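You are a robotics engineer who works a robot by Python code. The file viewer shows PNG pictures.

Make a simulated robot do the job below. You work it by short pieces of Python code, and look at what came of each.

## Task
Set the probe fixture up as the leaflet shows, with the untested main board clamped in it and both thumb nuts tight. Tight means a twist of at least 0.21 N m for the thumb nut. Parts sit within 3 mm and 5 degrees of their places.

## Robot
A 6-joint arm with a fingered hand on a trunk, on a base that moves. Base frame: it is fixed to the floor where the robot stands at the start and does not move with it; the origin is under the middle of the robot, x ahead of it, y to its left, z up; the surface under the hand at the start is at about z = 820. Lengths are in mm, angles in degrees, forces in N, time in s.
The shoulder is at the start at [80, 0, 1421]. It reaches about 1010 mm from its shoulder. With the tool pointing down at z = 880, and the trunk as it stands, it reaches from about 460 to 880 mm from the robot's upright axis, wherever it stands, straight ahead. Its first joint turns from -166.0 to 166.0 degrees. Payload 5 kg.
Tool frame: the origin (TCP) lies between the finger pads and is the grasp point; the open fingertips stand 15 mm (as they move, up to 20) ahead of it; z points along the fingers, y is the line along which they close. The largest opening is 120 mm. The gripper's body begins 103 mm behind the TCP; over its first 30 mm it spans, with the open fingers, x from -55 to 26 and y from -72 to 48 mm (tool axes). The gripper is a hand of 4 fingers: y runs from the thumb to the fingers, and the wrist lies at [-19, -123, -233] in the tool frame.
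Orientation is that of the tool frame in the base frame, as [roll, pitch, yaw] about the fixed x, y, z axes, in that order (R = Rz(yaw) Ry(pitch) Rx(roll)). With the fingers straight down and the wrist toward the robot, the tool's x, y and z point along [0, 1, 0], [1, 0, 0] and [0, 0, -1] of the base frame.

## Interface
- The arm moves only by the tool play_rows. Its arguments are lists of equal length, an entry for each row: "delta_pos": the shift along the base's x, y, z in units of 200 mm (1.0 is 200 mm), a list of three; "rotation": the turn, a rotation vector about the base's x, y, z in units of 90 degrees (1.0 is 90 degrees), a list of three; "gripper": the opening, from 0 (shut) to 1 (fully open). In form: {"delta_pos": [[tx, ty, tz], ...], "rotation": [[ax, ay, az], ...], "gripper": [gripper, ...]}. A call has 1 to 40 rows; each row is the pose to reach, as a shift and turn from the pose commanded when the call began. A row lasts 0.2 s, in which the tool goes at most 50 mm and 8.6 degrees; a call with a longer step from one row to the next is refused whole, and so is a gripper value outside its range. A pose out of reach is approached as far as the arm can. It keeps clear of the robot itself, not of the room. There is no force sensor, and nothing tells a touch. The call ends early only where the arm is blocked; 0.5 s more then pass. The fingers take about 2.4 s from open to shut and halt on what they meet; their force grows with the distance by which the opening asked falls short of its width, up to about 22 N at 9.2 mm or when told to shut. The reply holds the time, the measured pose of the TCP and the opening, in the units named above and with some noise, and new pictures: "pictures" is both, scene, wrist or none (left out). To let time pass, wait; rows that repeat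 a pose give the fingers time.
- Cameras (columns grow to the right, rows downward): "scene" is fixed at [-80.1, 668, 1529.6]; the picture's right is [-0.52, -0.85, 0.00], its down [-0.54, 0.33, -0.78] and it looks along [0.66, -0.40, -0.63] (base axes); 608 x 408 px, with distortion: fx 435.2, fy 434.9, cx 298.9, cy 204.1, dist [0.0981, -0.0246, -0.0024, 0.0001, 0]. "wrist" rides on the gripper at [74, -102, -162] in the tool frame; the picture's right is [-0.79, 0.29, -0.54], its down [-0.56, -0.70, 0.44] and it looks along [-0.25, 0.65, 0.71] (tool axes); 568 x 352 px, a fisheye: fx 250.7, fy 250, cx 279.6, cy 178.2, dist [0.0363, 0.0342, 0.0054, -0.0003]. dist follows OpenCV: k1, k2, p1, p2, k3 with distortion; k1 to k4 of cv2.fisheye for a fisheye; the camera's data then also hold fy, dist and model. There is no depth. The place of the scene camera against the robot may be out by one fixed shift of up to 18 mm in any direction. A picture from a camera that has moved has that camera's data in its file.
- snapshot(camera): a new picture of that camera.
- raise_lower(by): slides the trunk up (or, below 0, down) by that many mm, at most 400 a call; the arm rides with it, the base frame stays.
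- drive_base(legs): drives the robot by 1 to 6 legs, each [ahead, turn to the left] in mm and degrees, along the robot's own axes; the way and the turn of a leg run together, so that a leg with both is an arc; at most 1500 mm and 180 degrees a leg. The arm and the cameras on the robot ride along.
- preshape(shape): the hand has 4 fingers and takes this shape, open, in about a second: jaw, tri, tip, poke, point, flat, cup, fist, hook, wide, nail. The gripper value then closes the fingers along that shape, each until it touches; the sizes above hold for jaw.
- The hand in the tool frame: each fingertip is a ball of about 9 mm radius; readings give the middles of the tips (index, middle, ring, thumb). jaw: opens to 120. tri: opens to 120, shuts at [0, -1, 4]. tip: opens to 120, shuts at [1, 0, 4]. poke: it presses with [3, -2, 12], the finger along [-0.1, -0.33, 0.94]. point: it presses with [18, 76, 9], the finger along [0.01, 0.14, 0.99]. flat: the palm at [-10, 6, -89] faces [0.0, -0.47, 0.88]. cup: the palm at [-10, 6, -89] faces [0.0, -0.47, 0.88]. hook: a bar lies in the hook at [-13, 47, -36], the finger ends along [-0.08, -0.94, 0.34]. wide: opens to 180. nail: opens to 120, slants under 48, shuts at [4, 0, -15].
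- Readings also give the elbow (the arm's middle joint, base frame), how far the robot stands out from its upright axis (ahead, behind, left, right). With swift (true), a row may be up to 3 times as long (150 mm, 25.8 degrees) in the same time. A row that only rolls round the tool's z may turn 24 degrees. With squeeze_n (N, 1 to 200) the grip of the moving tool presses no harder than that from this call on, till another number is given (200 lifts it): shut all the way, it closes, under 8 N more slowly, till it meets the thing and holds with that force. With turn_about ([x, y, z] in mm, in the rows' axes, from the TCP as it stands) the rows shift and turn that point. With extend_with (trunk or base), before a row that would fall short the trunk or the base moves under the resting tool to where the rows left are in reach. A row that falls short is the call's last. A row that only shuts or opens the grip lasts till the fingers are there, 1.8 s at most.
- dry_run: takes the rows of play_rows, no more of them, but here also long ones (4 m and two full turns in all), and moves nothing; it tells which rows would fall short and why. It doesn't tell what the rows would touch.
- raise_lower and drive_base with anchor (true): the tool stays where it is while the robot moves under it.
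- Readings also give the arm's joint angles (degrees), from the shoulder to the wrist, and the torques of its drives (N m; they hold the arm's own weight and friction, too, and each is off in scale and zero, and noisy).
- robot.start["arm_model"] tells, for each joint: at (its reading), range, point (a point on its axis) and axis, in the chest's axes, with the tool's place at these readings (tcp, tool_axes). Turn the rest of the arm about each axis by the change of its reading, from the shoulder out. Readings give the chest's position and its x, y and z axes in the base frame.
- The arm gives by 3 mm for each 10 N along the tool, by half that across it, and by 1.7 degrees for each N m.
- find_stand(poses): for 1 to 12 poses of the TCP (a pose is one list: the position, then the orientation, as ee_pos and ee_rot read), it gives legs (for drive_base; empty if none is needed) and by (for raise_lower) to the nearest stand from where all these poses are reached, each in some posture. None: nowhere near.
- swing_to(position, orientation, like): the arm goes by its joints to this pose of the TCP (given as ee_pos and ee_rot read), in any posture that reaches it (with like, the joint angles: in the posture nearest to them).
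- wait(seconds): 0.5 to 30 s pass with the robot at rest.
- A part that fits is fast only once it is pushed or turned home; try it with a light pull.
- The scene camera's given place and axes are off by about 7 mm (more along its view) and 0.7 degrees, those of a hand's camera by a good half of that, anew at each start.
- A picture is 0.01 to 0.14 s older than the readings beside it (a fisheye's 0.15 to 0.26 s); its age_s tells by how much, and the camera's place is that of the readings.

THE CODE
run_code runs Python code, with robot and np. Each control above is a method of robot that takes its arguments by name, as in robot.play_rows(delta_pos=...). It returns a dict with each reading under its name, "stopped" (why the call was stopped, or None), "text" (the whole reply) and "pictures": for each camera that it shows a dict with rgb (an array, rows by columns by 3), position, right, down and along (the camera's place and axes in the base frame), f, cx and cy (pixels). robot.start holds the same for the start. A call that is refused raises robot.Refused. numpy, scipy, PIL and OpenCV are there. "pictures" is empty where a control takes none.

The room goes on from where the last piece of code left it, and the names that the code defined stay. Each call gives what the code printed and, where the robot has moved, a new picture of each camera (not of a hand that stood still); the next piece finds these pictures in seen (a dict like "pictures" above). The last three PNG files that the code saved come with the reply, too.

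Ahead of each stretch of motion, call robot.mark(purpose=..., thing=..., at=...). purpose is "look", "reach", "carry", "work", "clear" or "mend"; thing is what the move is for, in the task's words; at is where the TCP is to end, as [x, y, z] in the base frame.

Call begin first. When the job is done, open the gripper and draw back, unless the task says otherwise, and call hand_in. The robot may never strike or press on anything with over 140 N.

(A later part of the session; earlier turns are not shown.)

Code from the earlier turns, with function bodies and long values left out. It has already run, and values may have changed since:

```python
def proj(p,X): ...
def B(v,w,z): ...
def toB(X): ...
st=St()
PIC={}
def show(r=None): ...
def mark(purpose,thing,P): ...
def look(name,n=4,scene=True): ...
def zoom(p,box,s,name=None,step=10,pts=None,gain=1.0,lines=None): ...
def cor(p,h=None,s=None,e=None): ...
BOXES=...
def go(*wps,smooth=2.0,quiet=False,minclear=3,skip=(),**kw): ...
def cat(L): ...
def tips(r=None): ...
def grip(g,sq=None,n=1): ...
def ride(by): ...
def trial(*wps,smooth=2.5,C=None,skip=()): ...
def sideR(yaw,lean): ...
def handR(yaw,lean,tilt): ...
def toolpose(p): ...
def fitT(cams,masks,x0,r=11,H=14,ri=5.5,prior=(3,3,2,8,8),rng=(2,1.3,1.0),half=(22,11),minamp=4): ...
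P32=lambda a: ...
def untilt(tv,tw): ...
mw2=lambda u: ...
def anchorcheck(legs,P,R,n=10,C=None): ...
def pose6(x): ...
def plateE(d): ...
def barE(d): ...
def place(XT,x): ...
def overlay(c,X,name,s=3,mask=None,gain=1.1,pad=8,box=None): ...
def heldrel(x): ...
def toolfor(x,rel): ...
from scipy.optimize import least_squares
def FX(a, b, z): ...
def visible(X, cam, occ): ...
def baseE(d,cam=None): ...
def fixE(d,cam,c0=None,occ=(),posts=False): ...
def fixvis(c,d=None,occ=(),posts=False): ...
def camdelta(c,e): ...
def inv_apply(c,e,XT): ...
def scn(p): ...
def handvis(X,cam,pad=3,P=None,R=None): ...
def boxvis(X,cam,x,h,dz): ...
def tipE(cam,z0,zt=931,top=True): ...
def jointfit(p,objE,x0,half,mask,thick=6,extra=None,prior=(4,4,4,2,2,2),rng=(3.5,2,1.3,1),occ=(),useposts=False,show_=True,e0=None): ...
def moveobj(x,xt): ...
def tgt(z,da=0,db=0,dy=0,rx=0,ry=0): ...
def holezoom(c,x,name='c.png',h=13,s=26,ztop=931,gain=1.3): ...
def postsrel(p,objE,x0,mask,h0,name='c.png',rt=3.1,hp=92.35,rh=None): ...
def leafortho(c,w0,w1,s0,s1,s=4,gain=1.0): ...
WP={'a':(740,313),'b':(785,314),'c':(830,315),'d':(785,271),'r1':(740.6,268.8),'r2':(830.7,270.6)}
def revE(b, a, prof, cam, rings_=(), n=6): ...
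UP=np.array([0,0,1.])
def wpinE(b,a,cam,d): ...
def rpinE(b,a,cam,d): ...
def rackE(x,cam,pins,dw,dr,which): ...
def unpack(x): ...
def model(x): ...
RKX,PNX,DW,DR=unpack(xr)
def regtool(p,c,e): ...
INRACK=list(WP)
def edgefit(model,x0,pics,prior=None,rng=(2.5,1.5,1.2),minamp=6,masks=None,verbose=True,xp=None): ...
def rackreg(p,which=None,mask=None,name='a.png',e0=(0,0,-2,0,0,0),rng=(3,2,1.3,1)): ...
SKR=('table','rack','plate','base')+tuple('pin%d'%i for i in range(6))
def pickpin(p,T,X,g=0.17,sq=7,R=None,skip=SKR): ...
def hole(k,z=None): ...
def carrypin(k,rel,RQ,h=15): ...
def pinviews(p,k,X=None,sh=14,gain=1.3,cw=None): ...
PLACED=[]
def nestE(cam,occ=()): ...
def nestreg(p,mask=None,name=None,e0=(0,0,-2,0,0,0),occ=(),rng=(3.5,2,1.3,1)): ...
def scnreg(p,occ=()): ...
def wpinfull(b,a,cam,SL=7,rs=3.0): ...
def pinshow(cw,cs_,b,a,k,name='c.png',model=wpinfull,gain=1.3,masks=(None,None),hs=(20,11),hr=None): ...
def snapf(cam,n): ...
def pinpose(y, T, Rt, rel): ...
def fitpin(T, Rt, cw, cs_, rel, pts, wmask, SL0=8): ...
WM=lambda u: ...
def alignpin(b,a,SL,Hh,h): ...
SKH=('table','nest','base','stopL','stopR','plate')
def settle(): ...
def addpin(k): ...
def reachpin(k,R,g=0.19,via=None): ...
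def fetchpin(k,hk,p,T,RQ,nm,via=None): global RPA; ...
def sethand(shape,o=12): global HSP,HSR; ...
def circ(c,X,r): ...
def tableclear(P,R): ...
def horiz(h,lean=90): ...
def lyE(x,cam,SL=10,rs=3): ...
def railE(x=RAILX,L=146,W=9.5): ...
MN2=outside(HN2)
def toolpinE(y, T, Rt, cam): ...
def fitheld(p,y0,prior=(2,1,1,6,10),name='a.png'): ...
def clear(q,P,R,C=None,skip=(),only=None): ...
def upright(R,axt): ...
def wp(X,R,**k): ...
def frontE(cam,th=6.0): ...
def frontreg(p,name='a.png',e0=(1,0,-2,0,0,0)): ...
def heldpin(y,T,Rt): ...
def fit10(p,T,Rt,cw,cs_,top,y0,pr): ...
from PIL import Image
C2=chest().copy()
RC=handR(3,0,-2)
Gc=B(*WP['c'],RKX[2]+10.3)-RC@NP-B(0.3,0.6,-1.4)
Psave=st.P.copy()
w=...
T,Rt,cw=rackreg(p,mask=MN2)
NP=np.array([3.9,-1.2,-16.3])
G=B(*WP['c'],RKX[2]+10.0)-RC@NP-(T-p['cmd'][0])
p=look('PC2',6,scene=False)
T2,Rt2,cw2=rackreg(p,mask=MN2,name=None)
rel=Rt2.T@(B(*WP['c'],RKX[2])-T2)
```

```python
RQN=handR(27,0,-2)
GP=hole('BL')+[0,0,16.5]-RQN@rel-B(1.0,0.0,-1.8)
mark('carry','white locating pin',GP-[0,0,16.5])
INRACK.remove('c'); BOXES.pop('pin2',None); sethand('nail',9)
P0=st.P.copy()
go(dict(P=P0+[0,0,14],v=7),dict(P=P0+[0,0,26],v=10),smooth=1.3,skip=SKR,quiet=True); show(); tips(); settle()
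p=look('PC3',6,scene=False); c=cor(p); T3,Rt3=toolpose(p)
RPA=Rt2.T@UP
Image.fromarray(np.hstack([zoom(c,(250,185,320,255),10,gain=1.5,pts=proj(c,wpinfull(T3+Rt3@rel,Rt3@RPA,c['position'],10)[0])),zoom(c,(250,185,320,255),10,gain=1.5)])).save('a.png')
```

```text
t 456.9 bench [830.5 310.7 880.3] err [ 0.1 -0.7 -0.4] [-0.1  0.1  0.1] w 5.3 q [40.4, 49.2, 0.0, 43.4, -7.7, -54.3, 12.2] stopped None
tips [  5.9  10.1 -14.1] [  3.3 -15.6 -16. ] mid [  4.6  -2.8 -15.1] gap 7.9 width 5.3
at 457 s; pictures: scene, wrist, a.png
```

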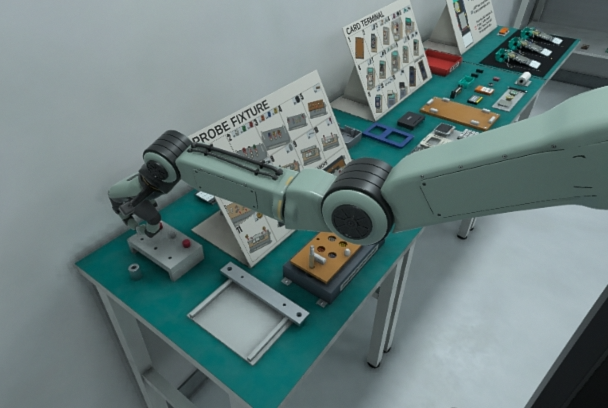

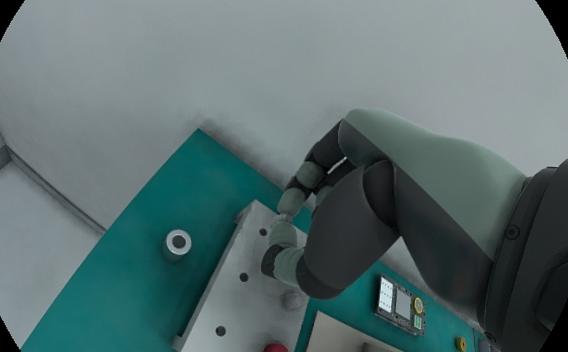

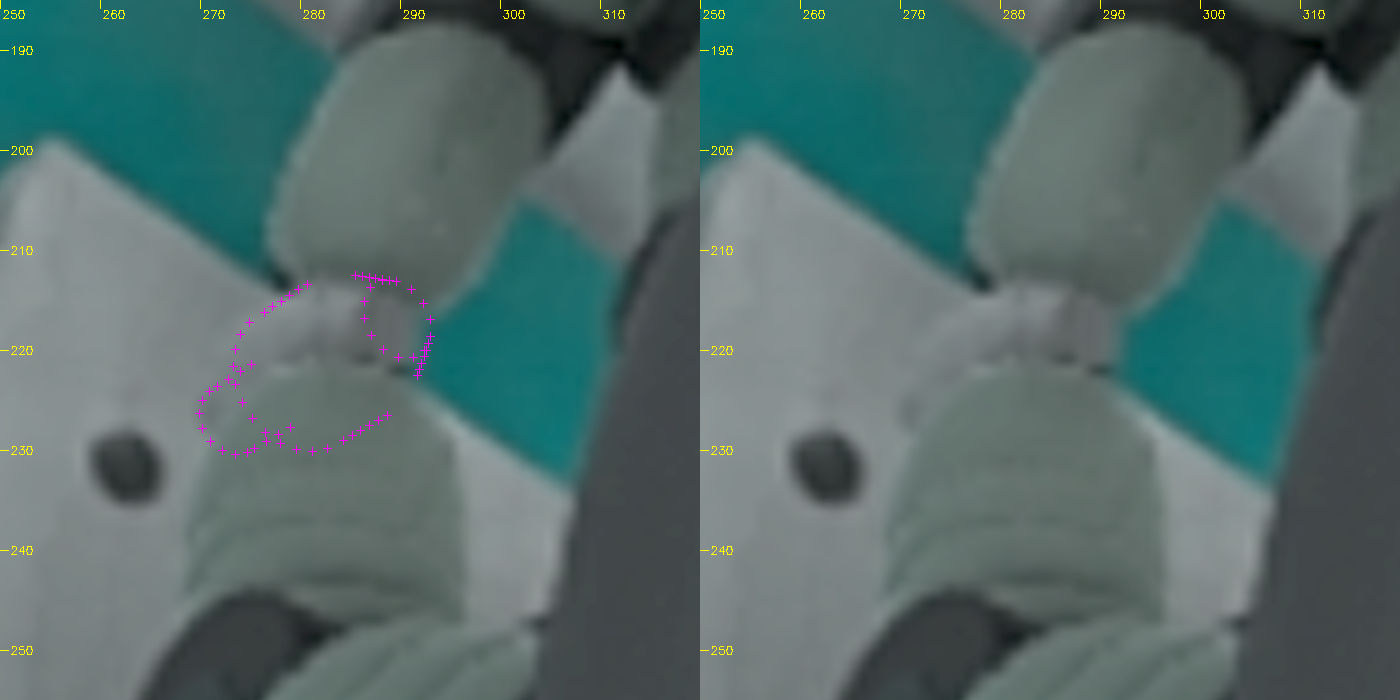

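```python
rel=rel+[0.3,-0.3,1.0]
GP=hole('BL')+[0,0,16.5]-RQN@rel-B(1.0,0.0,-1.8)
P0=st.P.copy()
w=[dict(P=P0+B(-10,0,22),v=16),dict(P=B(665,305,935),R=handR(8,0,-2),v=34),dict(P=B(565,215,955),R=handR(19,0,-2),v=34),dict(P=GP+B(6,14,58),R=RQN,v=32),dict(P=GP+[0,0,12],v=22),dict(P=GP,v=10)]
go(*w,smooth=2.2,skip=('table','rack')); settle(); tips()
p=look('PC4',8); T,Rt,cw=nestreg(p,mask=MN2,name='a.png'); cs_=scnreg(p); Xb=T+Rt@rel; print('head base minus hole',toB(Xb-hole('BL')))
pinshow(cw,cs_,Xb,Rt@RPA,hole('BL'),model=lambda b,a,c:wpinfull(b,a,c,10))
pinviews(p,'BL',cw=cw) if False else None
```

```text
rows 20 ik err 0 joint margin 16.6 max dq 10.0 q end [ 71.5   6.7   0.  114.8  26.5 -91.6 -37.2] 
  near: {'nest': (16.9, 19, 19), 'wpBR': (22.8, 19, 19), 'wpFL': (33.0, 21, 19)}
t 461.7 bench [528.8  88.9 886.5] err [-0.5  0.9  0.6] [-0.   0.   0.2] w 5.3 q [71.3, 7.0, 0.0, 114.5, 26.5, -91.6, -37.2] stopped None
tips [  5.9  10.1 -14.1] [  3.3 -15.6 -16. ] mid [  4.6  -2.8 -15.1] gap 7.9 width 5.3
fit [-1.0, 0.08, -2.41, 0.08, -0.02, 0.04] n [258] mad px 0.12
tcp registered [531.   87.7 884.2] minus cmd [ 1.7 -0.2 -1.7]
fit [0.09, 0.12, -0.17, 0.01, 0.0, -0.0] n [332] mad px 0.13
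head base minus hole [ 0.7 -0.3 16.6]
at 462 s; pictures: scene, wrist, a.png, c.png
```

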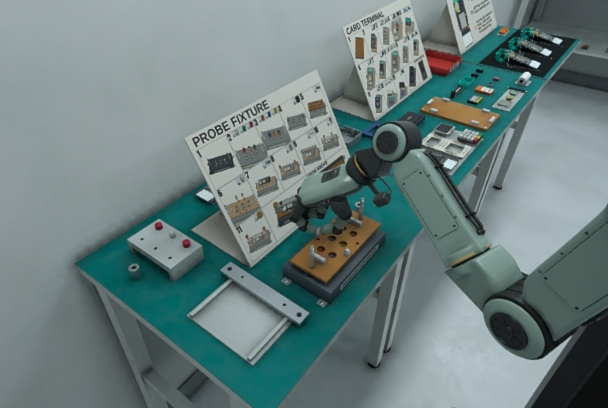

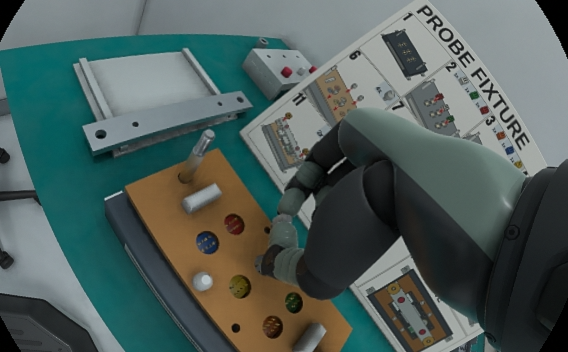

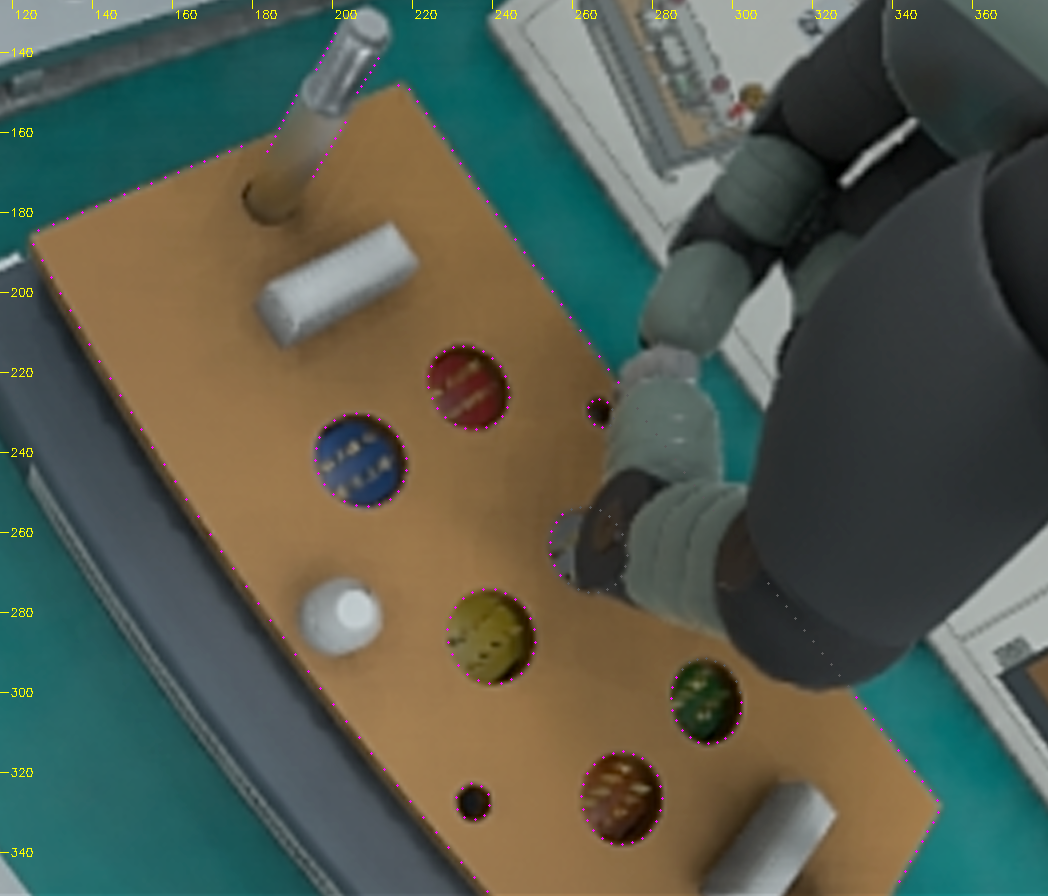

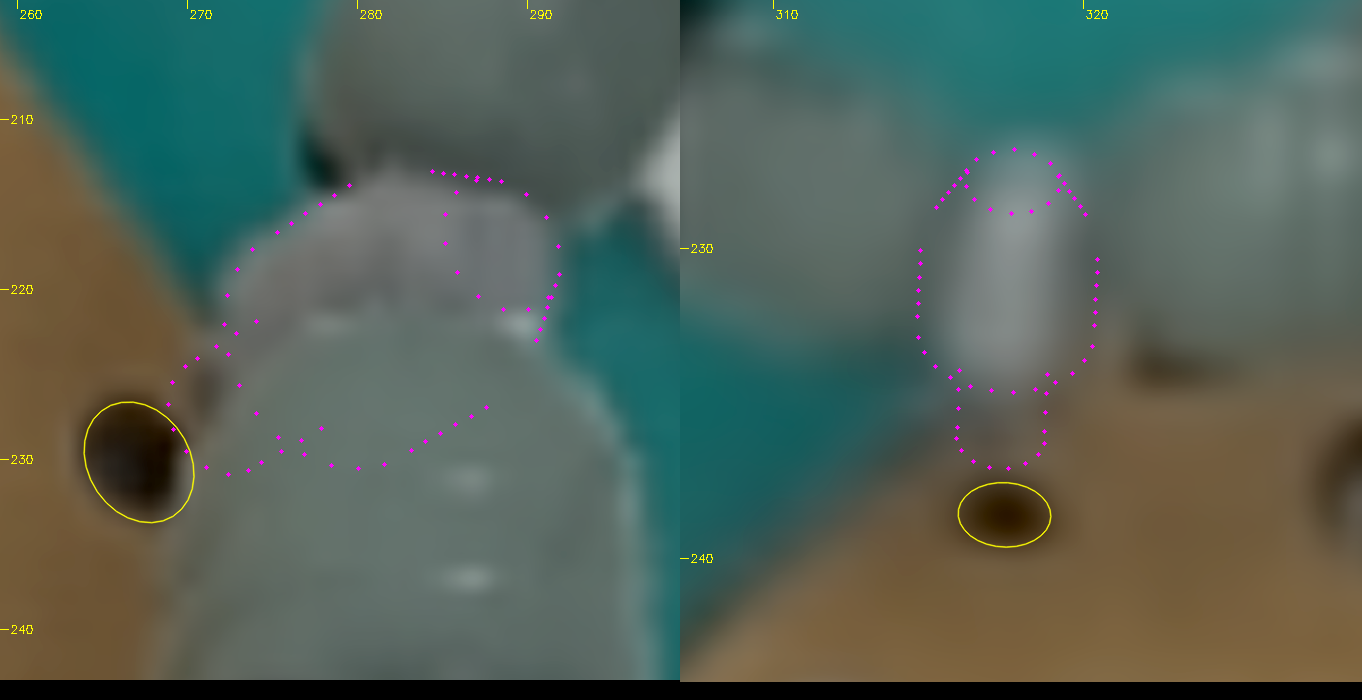

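```python
a=snapf('scene',16)['f32']; u=proj(cs_,[Xb+13.9*(Rt@RPA),Xb,Xb-9.5*(Rt@RPA),hole('BL')]); print(u.round(2).tolist())
x0,y0=u[1].round().astype(int); print('   ',np.arange(x0-6,x0+7))
for y in range(y0-8,y0+9): print(y,(a[y,x0-6:x0+7].mean(-1)).round().astype(int),(a[y,x0-6:x0+7,0]-a[y,x0-6:x0+7,2]).round().astype(int))
aw=snapf('wrist',16)['f32']
Image.fromarray(np.hstack([zoom(np.clip((aw-30)*2.2,0,255).astype(np.uint8),(260,205,300,240),18,step=5),zoom(np.clip((a-40)*2.0,0,255).astype(np.uint8),(307,222,327,243),30,step=5)])).save('b.png')
```

```text
[[317.73, 227.83], [317.5, 232.69], [317.35, 235.96], [317.45, 238.59]]
    [312 313 314 315 316 317 318 319 320 321 322 323 324]
225 [67 73 72 72 68 67 65 65 64 65 73 83 87] [-25 -32 -41 -52 -62 -67 -68 -68 -65 -58 -48 -38 -32]
226 [78 83 74 73 70 68 70 68 66 70 75 78 84] [-14 -18 -26 -37 -48 -54 -54 -54 -51 -41 -30 -21 -17]
227 [82 82 76 74 71 82 96 90 74 71 74 79 87] [-10 -12 -16 -23 -32 -36 -35 -34 -32 -25 -17 -13 -11]
228 [ 82  81  81  75  72  95 109 101  78  70  76  82  88] [-10 -10 -11 -14 -18 -20 -18 -18 -17 -14 -12 -10 -10]
229 [ 80  80  78  70  77 109 125 101  75  71  77  82  86] [ -9  -9  -9 -10 -11 -11 -10 -10 -10  -9  -9  -9  -9]
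230 [ 76  76  73  68  83 110 117  93  67  68  75  78  82] [-8 -8 -8 -8 -8 -7 -7 -7 -6 -6 -7 -7 -8]
231 [ 73  72  68  66  88 108 111  89  66  65  71  75  79] [-8 -7 -7 -7 -7 -7 -5 -4 -3 -2 -4 -5 -5]
232 [ 67  66  61  66  91 106 109  87  67  69  65  69  73] [-12 -11 -11 -10  -8  -6  -4  -1   4   5   2  -1  -2]
233 [ 56  53  51  60  91 106 104  84  68  72  52  60  66] [-26 -23 -21 -17 -11  -6  -2   5  14  17  13   8   6]
234 [50 48 48 56 75 88 88 73 66 67 40 39 49] [-43 -38 -32 -22 -12  -4   4  14  25  30  26  22  20]
235 [50 50 53 60 59 66 69 60 66 70 68 69 69] [-52 -45 -32 -17  -5   4  12  24  35  40  40  37  36]
236 [51 51 48 49 57 56 65 64 64 67 69 69 68] [-50 -36 -19  -2   9  15  22  32  41  46  47  47  46]
237 [51 49 48 53 59 53 62 66 64 66 66 66 66] [-36 -18   2  17  23  25  29  37  44  48  49  49  49]
238 [53 54 60 57 45 22 27 52 65 67 66 65 66] [-15   6  22  31  32  30  32  38  45  48  49  49  49]
239 [57 60 60 58 41 19 18 44 63 66 64 64 64] [ 9 27 37 40 38 34 35 41 46 49 49 49 49]
240 [66 64 61 61 62 60 58 64 65 66 65 64 65] [31 42 46 46 45 43 43 46 49 51 51 51 51]
241 [69 66 64 63 65 67 66 67 67 68 67 65 67] [47 51 51 51 50 50 50 52 53 53 53 53 53]
at 462 s; pictures: b.png
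```

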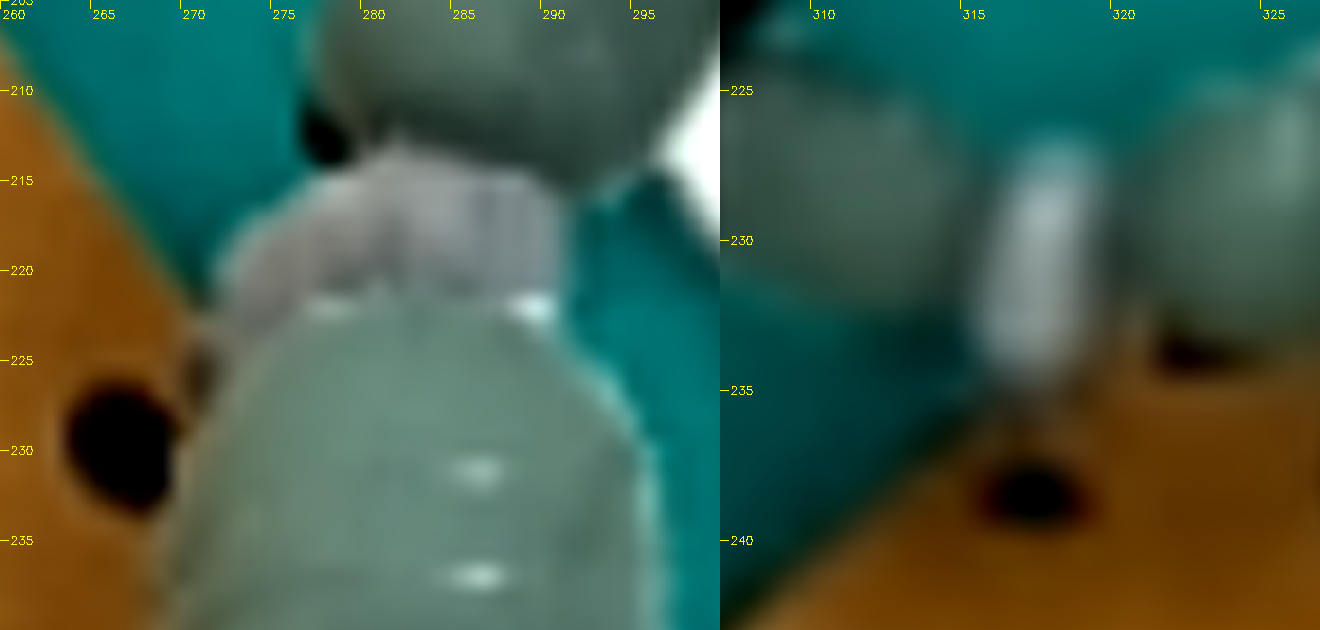

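```python
def MP(u):
    u=np.atleast_2d(u); return (u[:,1]<220.5)&((u[:,0]<279.5)|((u[:,0]>290)&(u[:,1]>216.5)))
def fitpin2(T,Rt,cw,cs_,rel,pts,sig,mask=MP,SL=9.5):
    y=np.zeros(5); pr=np.array([.7,.7,1.0,5,4]); y0=y.copy()
    def md(y):
        b,a=pinpose(y,T,Rt,rel); return revE(b,a,[(0,6),(8,6)],cw['position'],[(0,6,-85,85,30),(13.8,3.2,95,265,24)],n=10)
    for it in range(2):
        edgefit(lambda z:[md(y)],[0.],[cw],[1],rng=(1.2,),masks=[mask],minamp=3,verbose=False); E=edgefit.pts[0]
        def f(y):
            b,a=pinpose(y,T,Rt,rel); X,Tt=md(y); U=proj(cw,X); tt=proj(cw,X+.2*Tt)-U; tt/=np.linalg.norm(tt,axis=1)[:,None]; i=np.linalg.norm(E[:,None]-U[None],axis=2).argmin(1)
            r=[((U[i]-E)[:,0]*-tt[i,1]+(U[i]-E)[:,1]*tt[i,0])/0.45]
            r+=[((proj(cs_,[b+13.9*a,b,b-SL*a])-pts)/sig).ravel()]
            return np.concatenate(r+[(y-y0)/pr])
        y=least_squares(f,y).x
    b,a=pinpose(y,T,Rt,rel); print('y',y.round(2).tolist(),'n',len(E),'axis',toB(a*57.3),'res',f(y)[len(E):len(E)+6].round(1)); return b,a
b,a=fitpin2(T,Rt,cw,cs_,rel,np.array([[318.1,227.8],[317.45,232.7],[317.25,236.0]]),np.array([[.15,.3],[.12,.5],[.25,.6]]))
print('tip minus hole',toB(b-9.5*a-hole('BL')))
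pinshow(cw,cs_,b,a,hole('BL'),model=lambda b,a,c:cat([wpinE(b,a,c,DW),revE(b,a,[(-9,3),(-3,3)],c,[(-10,2.5,-85,85,8)],n=4)]))
```

```text
y [0.1, -0.48, -0.09, -2.3, 2.99] n 25 axis [-0.7 -3.9 57.2] res [-0.4  0.1  0.4  0.3 -0.5  0.4]
tip minus hole [0.5 0.9 7.2]
at 462 s; pictures: c.png
```

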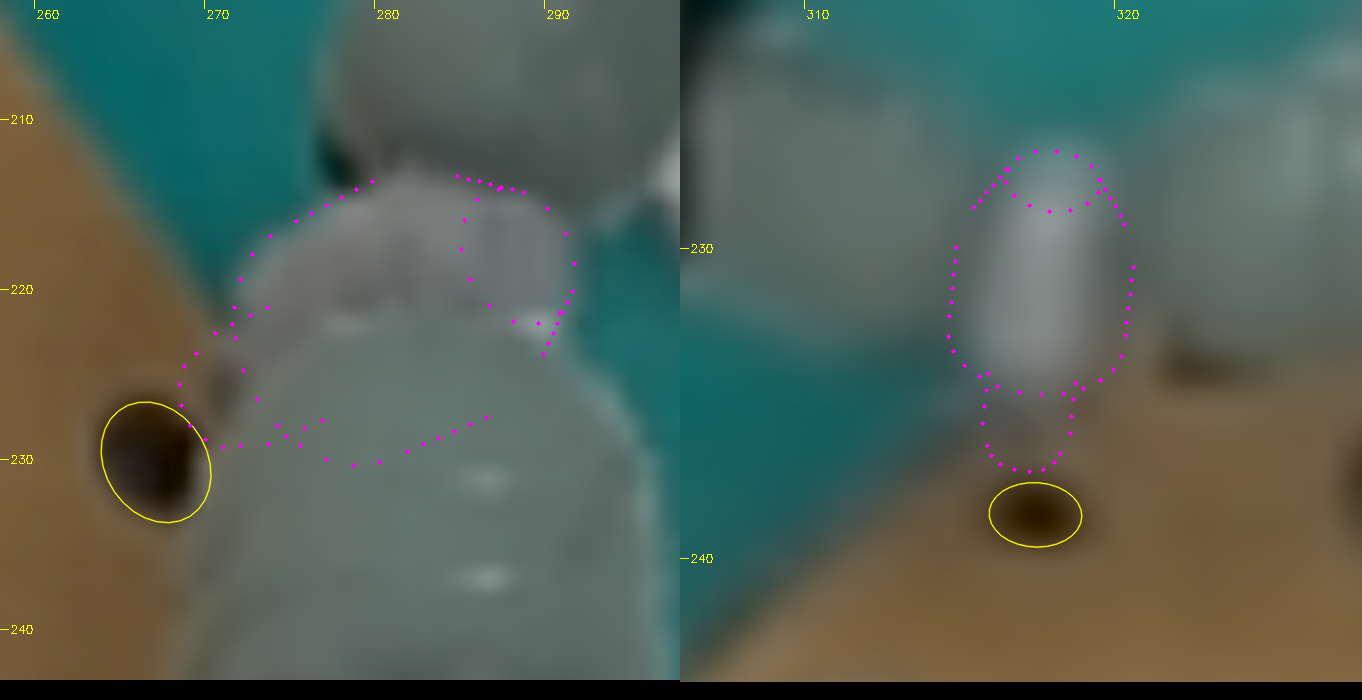

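```python
A3=PIC['PC3']['rgb'].astype(float); A4=aw
bx=(262,208,296,238)
ims=[zoom(np.clip((A3-75)*4,0,255).astype(np.uint8),bx,20,step=2),zoom(np.clip(128-(A4[...,0]-A4[...,2])*2.5,0,255).astype(np.uint8)[...,None].repeat(3,2),bx,20,step=2)]
Image.fromarray(np.hstack(ims)).save('b.png')
print(np.arange(266,276))
for y in range(219,233): print(y,A3[y,266:276].mean(-1).round().astype(int),A4[y,266:276].mean(-1).round().astype(int),(A4[y,266:276,0]-A4[y,266:276,2]).round().astype(int))
```

```text
[266 267 268 269 270 271 272 273 274 275]
219 [94 94 94 94 93 93 95 97 95 91] [59 59 60 55 45 46 64 83 91 85] [ 49  39  16 -13 -35 -40 -30 -14  -3   2]
220 [94 94 94 94 92 93 97 96 91 88] [59 60 61 60 50 47 72 88 87 84] [ 52  47  33  10 -14 -24 -18  -7   1   4]
221 [95 94 95 95 92 91 92 91 90 87] [59 59 60 61 56 47 66 81 83 82] [52 51 45 30  9 -7 -9 -2  2  3]
222 [95 95 95 96 94 94 91 89 84 82] [58 59 60 61 62 54 65 77 78 78] [52 52 50 42 26  8  0  1  2  2]
223 [96 95 95 96 97 95 90 86 83 81] [59 59 59 60 67 72 75 77 75 76] [52 52 51 46 33 17  7  4  3  1]
224 [98 96 96 96 95 89 87 87 86 85] [60 60 61 60 64 64 72 77 78 82] [51 51 50 45 32 19 10  6  3  1]
225 [99 99 98 97 88 81 83 86 85 83] [61 62 63 62 59 51 61 76 82 84] [48 48 47 42 30 17 10  6  3  0]
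226 [101 100 100  97  85  76  80  85  83  77] [47 48 54 64 56 45 60 77 84 81] [41 41 42 38 27 17 10  6  2 -1]
227 [103 101 100  99  87  77  84  85  78  75] [23 22 33 56 57 49 67 82 81 80] [31 32 34 34 27 18 10  5  1 -2]
228 [105 102 102 103  95  85  83  80  75  75] [15 13 16 28 55 60 72 80 80 80] [22 23 26 28 26 19 10  4  0 -3]
229 [ 97 103 103 103 103  97  84  76  74  74] [13 11  9 10 47 71 77 77 79 80] [15 16 17 20 23 18 10  4  0 -3]
230 [ 77 101 101 103 105  90  79  74  72  72] [17  9  6 14 67 75 75 76 78 80] [ 9 11 13 17 19 15  9  3 -1 -3]
231 [ 58  92 101 102 100  85  76  73  71  72] [18 12  5 17 74 74 74 76 78 80] [ 9  9 10 14 15 12  7  2 -1 -3]
232 [ 51  87 101 101  93  81  74  72  71  70] [25 13  9 27 72 72 73 76 77 79] [17 14 14 14 13 10  6  2 -1 -3]
at 462 s; pictures: b.png
```

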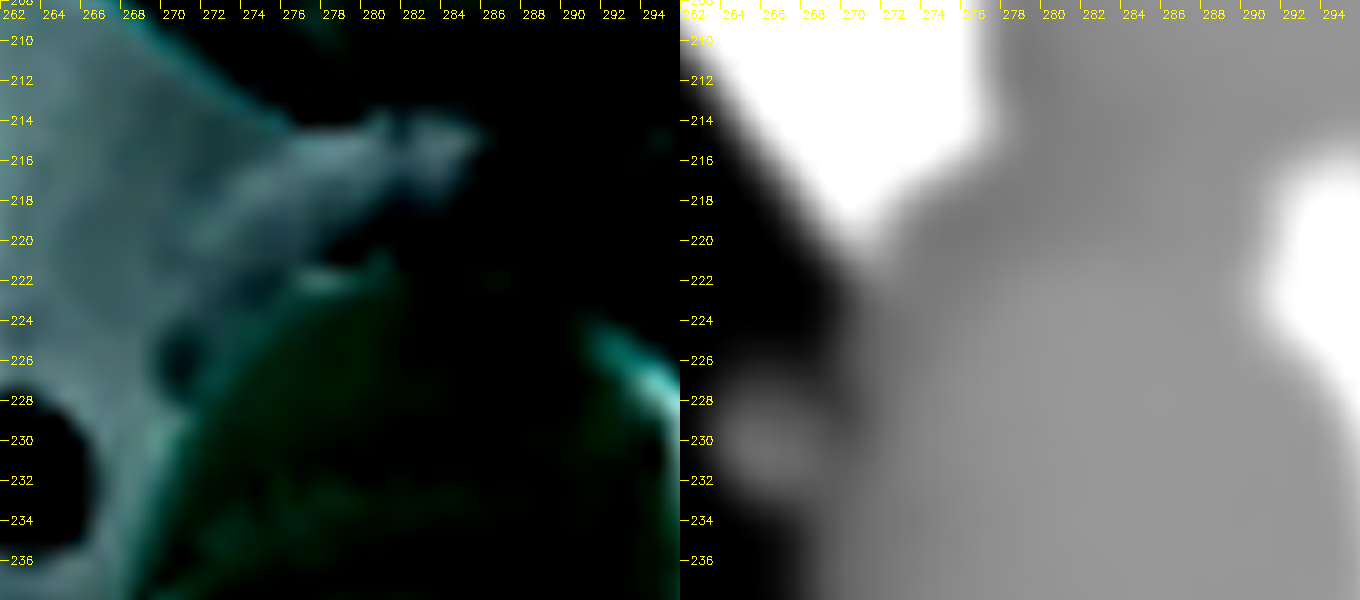

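```python
P0=st.P.copy(); print(st.r['joint torques'])
go(dict(P=P0+B(-0.75,0.05,-4.0),v=4),dict(P=P0+B(-0.75,0.05,-9.8),v=2.5),smooth=1.0,skip=SKH,quiet=True); settle(); show(); tips(); print(st.r['joint torques'])
p5=look('PC5',8); T5,Rt5,cw5=nestreg(p5,mask=MN2); Xb5=T5+Rt5@rel; print('head base minus hole',toB(Xb5-hole('BL')))
cs5=scn(p5)
ims=[zoom(PIC['PC4'],(260,205,300,240),12,gain=1.5,step=5),zoom(p5,(260,205,300,240),12,gain=1.5,step=5),zoom(p5['scene'],(307,224,327,245),20,gain=1.4,step=5)]
Image.fromarray(np.hstack(ims)).save('b.png')
```

```text
[1.05, 14.7, 0.82, 8.48, 0.7, 1.15, -0.11]
t 464.0 bench [528.4  88.3 876.4] err [-0.2  0.3  0.3] [-0.1 -0.   0.2] w 5.3 q [71.3, 6.3, 0.0, 113.6, 26.4, -90.1, -38.0] stopped None
tips [  5.9  10.1 -14.1] [  3.3 -15.6 -16. ] mid [  4.6  -2.8 -15.1] gap 7.9 width 5.3
[1.46, 14.78, 0.64, 8.77, 0.74, 1.12, -0.09]
fit [0.71, 0.57, -2.76, 0.05, -0.0, 0.19] n [237] mad px 0.12
tcp registered [530.   87.8 873.7] minus cmd [ 1.4 -0.2 -2.4]
head base minus hole [-0.3 -0.2  6.1]
at 464 s; pictures: scene, wrist, b.png
```

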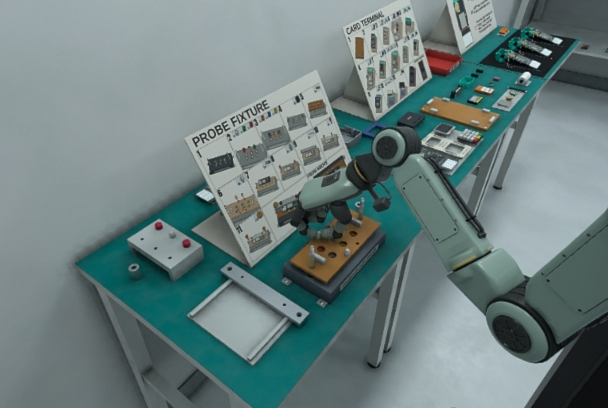

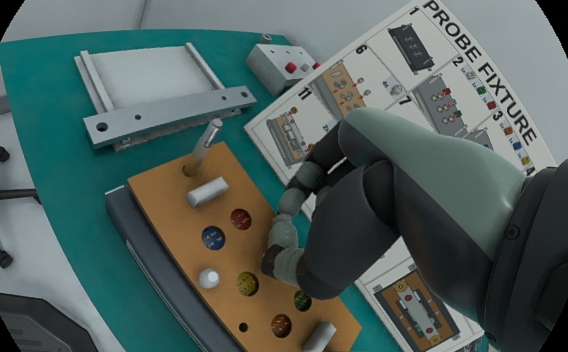

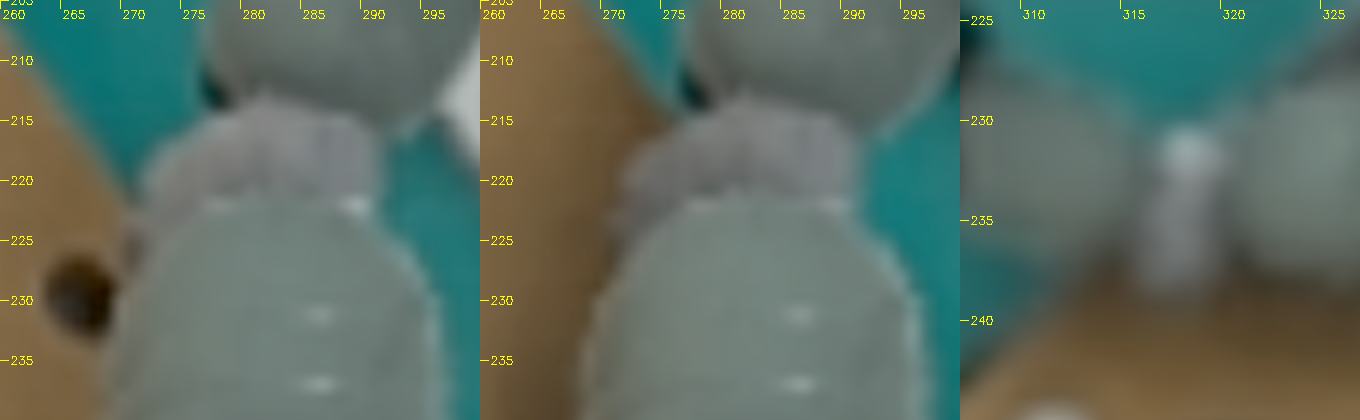

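```python
P0=st.P.copy()
go(dict(P=P0+B(0.15,0.1,-5.0),v=3),smooth=1.0,skip=SKH,quiet=True); show(); tips()
mark('clear','white locating pin',st.P+[0,0,30])
grip(0.17); sethand('nail',21)
go(dict(P=st.P+[0,0,26],v=12),smooth=1.3,skip=SKH,quiet=True); settle(); show()
p=look('PC6',8); T,Rt,cw=nestreg(p,mask=MN2); cs_=scnreg(p)
pinshow(cw,cs_,hole('BL'),UP,hole('BL'),model=lambda b,a,c:wpinE(b,a,c,DW))
```

```text
t 465.1 bench [530.   88.6 871.7] err [1.2 0.5 0.6] [-0.1 -0.   0.2] w 5.3 q [71.3, 6.0, 0.0, 113.0, 26.4, -89.3, -38.3] stopped None
tips [  5.9  10.1 -14.1] [  3.3 -15.6 -16. ] mid [  4.6  -2.8 -15.1] gap 7.9 width 5.3
t 466.6 bench [530.1  88.6 872. ] err [1.4 0.5 0.9] [-0.1 -0.   0.2] w 21.9 q [71.2, 6.0, 0.0, 113.0, 26.4, -89.3, -38.3] stopped None
t 468.2 bench [529.6  88.  897.7] err [ 0.9 -0.2  0.6] [-0.1 -0.   0.2] w 21.7 q [71.3, 7.6, 0.0, 115.8, 26.5, -93.3, -36.4] stopped None
fit [-1.48, 0.13, -1.99, 0.1, 0.07, 0.11] n [261] mad px 0.12
tcp registered [530.2  88.  895. ] minus cmd [ 1.5 -0.1 -2.1]
fit [0.06, 0.15, -0.1, 0.01, -0.0, -0.0] n [324] mad px 0.12
at 468 s; pictures: scene, wrist, c.png
```

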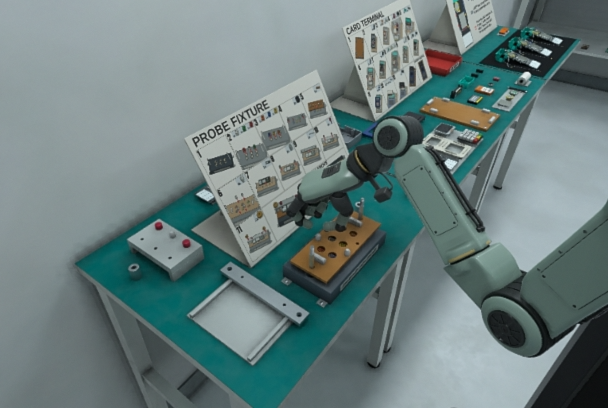

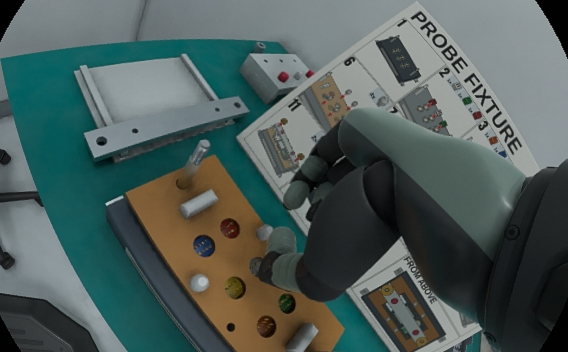

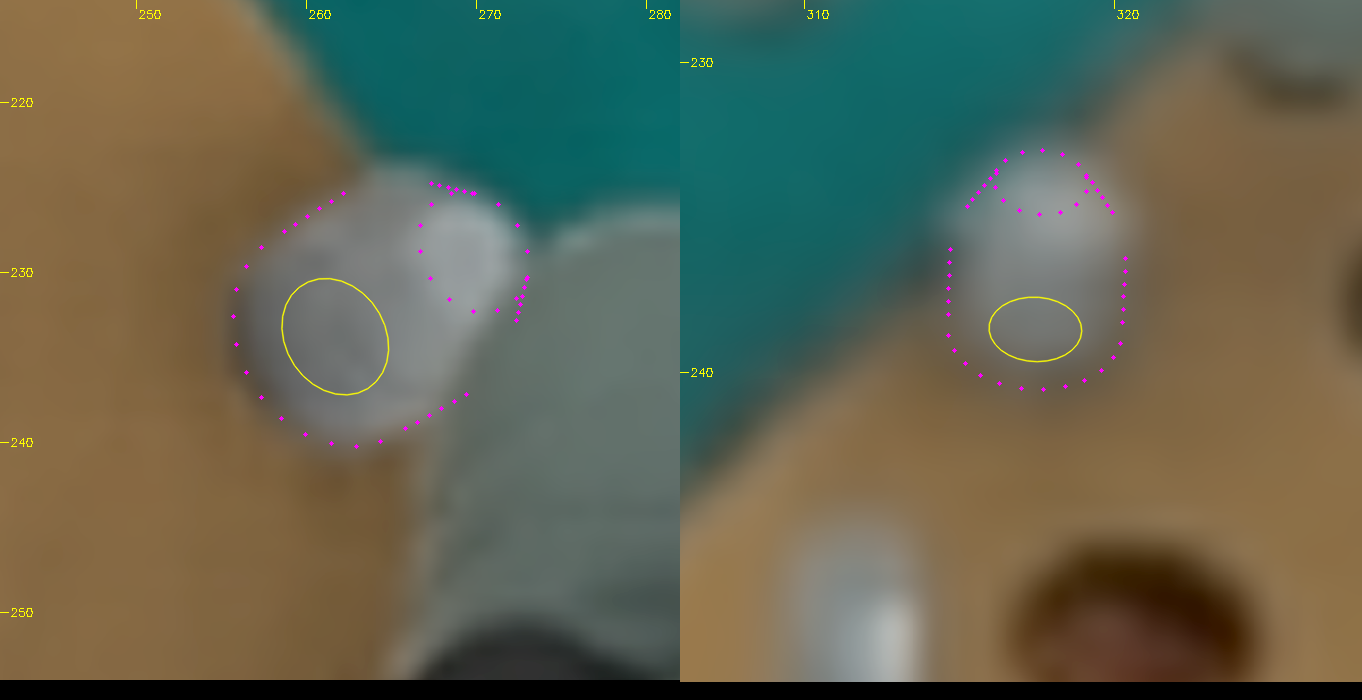

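```python
PLACED.append('BL'); addpin('BL')
RDn=handR(-43,0,-2); Gd=B(*WP['d'],RKX[2]+10.0)-RDn@NP-B(1.0,0.6,-1.8)
w=[dict(P=st.P+B(0,10,35),v=20),dict(P=B(565,215,960),R=handR(10,0,-2),v=38),dict(P=B(665,300,940),R=handR(-18,0,-2),v=38),dict(P=Gd+B(-18,12,58),R=RDn,v=34),dict(P=Gd+[0,0,25],v=18)]
rows=trial(*w,smooth=2.2,skip=('table',))
mark('reach','white locating pin',Gd)
go(*w,smooth=2.2,skip=('table',),quiet=True); settle(); show(); tips()
p=look('PD1',6); T,Rt,cw=rackreg(p,mask=MN2)
print('nail mid',toB(T+Rt@NP),'pin',WP['d'])
```

```text
rows 17 ik err 0 joint margin 18.2 max dq 11.1 q end [ 35.3  46.2   0.   49.  -34.5 -76.5  63.7] 
  near: {'leaf': (12.7, 34, 13), 'postL': (30.9, 21, 4), 'rack': (23.7, 19, 16), 'pin3': (12.1, 19, 16), 'pin4': (22.7, 19, 16), 'pin5': (24.3, 20, 16), 'nest': (32.4, 19, 0), 'wpBR': (31.7, 19, 0), 'wpBL': (20.1, 19, 0)}
  q2 min 7.6 q6 min -96.8 q4 min 49.0
t 472.6 bench [783.3 265.  878.7] err [-0.4  0.2 -0.7] [0.1 0.  0.2] w 21.7 q [35.3, 46.5, 0.0, 48.4, -34.3, -76.2, 63.7] stopped None
tips [  3.9  20.5 -15.5] [  2.9 -20.4 -16.9] mid [  3.4   0.1 -16.2] gap 22.9 width 21.7
fit [0.96, 2.12, -1.75, 0.05, -0.03, -0.09] n [223] mad px 0.09
tcp registered [785.3 264.7 877.4] minus cmd [ 1.7 -0.1 -2. ]
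nail mid [786.7 268.7 893.6] pin (np.float64(786.0272466166512), np.float64(269.4193313142449))
at 473 s; pictures: scene, wrist, a.png
```

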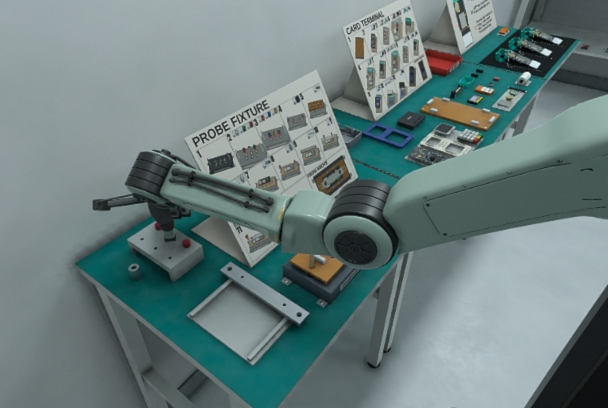

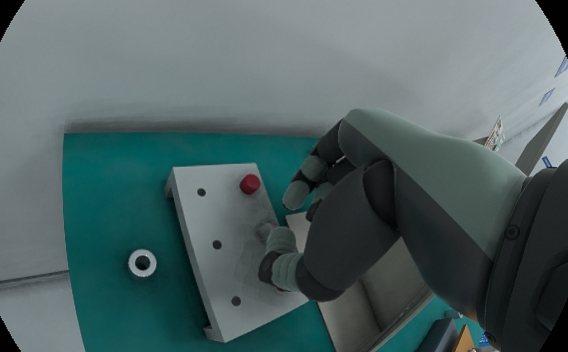

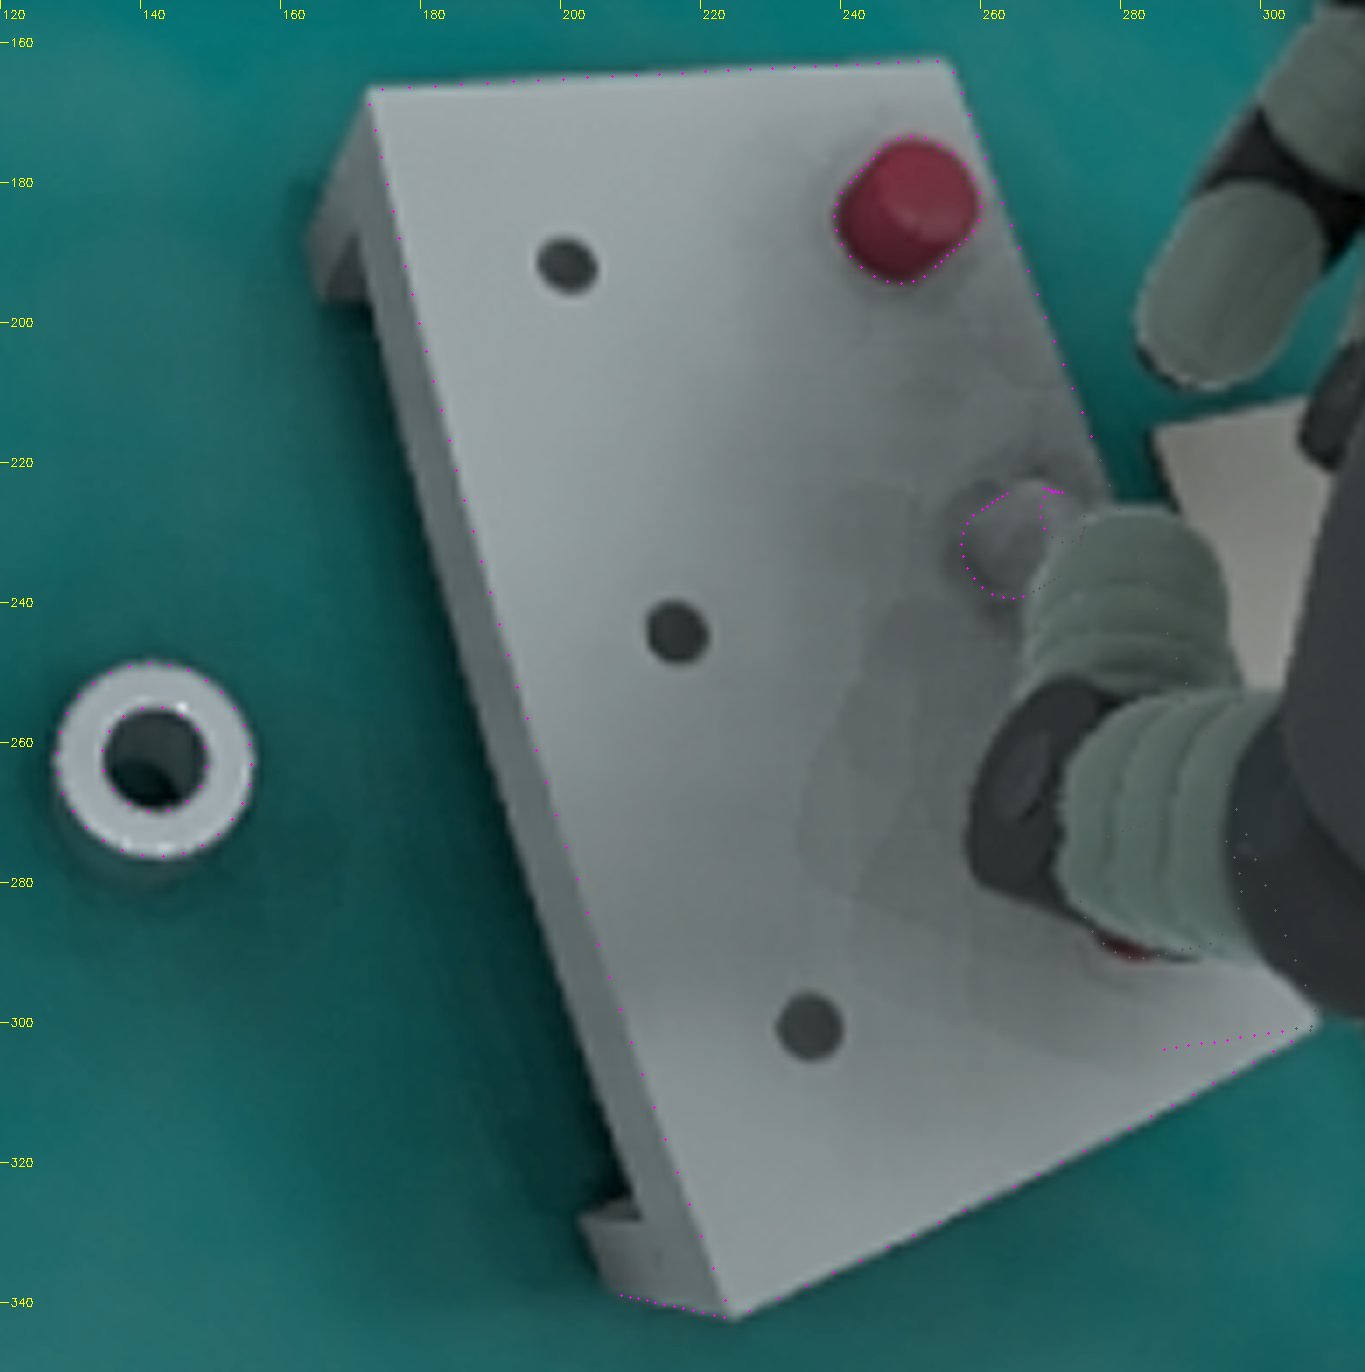

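```python
NP=np.array([4.1,-1.5,-16.3])
G=B(*WP['d'],RKX[2]+9.9)-RDn@NP-(T-p['cmd'][0])
go(dict(P=G+[0,0,9],v=12),dict(P=G,v=5),smooth=1.3,skip=SKR,quiet=True); show(); tips()
grip(0.0,5); f0=tips()
p=look('PD2',6,scene=False); T2,Rt2,cw2=rackreg(p,mask=MN2,name=None)
rel=Rt2.T@(B(*WP['d'],RKX[2])-T2); print('head base in tool',rel); RPA=Rt2.T@UP
GP=hole('FR')-RQN@rel
mark('carry','white locating pin',GP)
INRACK.remove('d'); BOXES.pop('pin3',None); sethand('nail',9)
P0=st.P.copy()
go(dict(P=P0+[0,0,14],v=7),dict(P=P0+[0,0,26],v=10),smooth=1.3,skip=SKR,quiet=True); show(); f1=tips(); settle()
p=look('PD3',8,scene=False); c=cor(p); T3,Rt3=toolpose(p); rel=rel+(f1-f0); print(rel)
Image.fromarray(np.hstack([zoom(c,(255,195,310,245),12,gain=1.5,pts=proj(c,wpinfull(T3+Rt3@rel,Rt3@RPA,c['position'],9)[0])),zoom(c,(255,195,310,245),12,gain=1.5)])).save('a.png')
```

```text
t 474.0 bench [782.6 265.5 854.5] err [-0.5  0.5 -0. ] [0.1 0.  0.2] w 21.7 q [35.3, 46.9, 0.0, 43.5, -35.1, -72.5, 66.4] stopped None
tips [  3.9  20.5 -15.5] [  2.9 -20.4 -16.9] mid [  3.4   0.1 -16.2] gap 22.9 width 21.7
t 475.5 bench [782.5 265.5 854.7] err [-0.6  0.4  0.2] [0.1 0.  0.2] w 6.5 q [35.3, 46.8, 0.0, 43.6, -35.1, -72.5, 66.3] stopped None
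tips [  5.1  11.2 -14.2] [  3.4 -15.7 -17.1] mid [  4.2  -2.2 -15.7] gap 9.1 width 6.5
fit [-1.04, -0.4, -2.31, 0.04, -0.01, -0.0] n [199] mad px 0.09
tcp registered [784.7 265.  851.7] minus cmd [ 1.6 -0.1 -2.8]
head base in tool [ 4.2 -1.8 -7.2]
t 476.8 bench [783.8 266.1 880.7] err [0.7 1.  0.2] [0.1 0.  0.2] w 5.8 q [35.3, 46.4, 0.0, 48.9, -34.3, -76.4, 63.5] stopped None
tips [  5.1  11.2 -14.2] [  3.7 -15.5 -16.9] mid [  4.4  -2.2 -15.5] gap 8.9 width 5.8
[ 4.3 -1.7 -7.1]
at 477 s; pictures: scene, wrist, a.png
```

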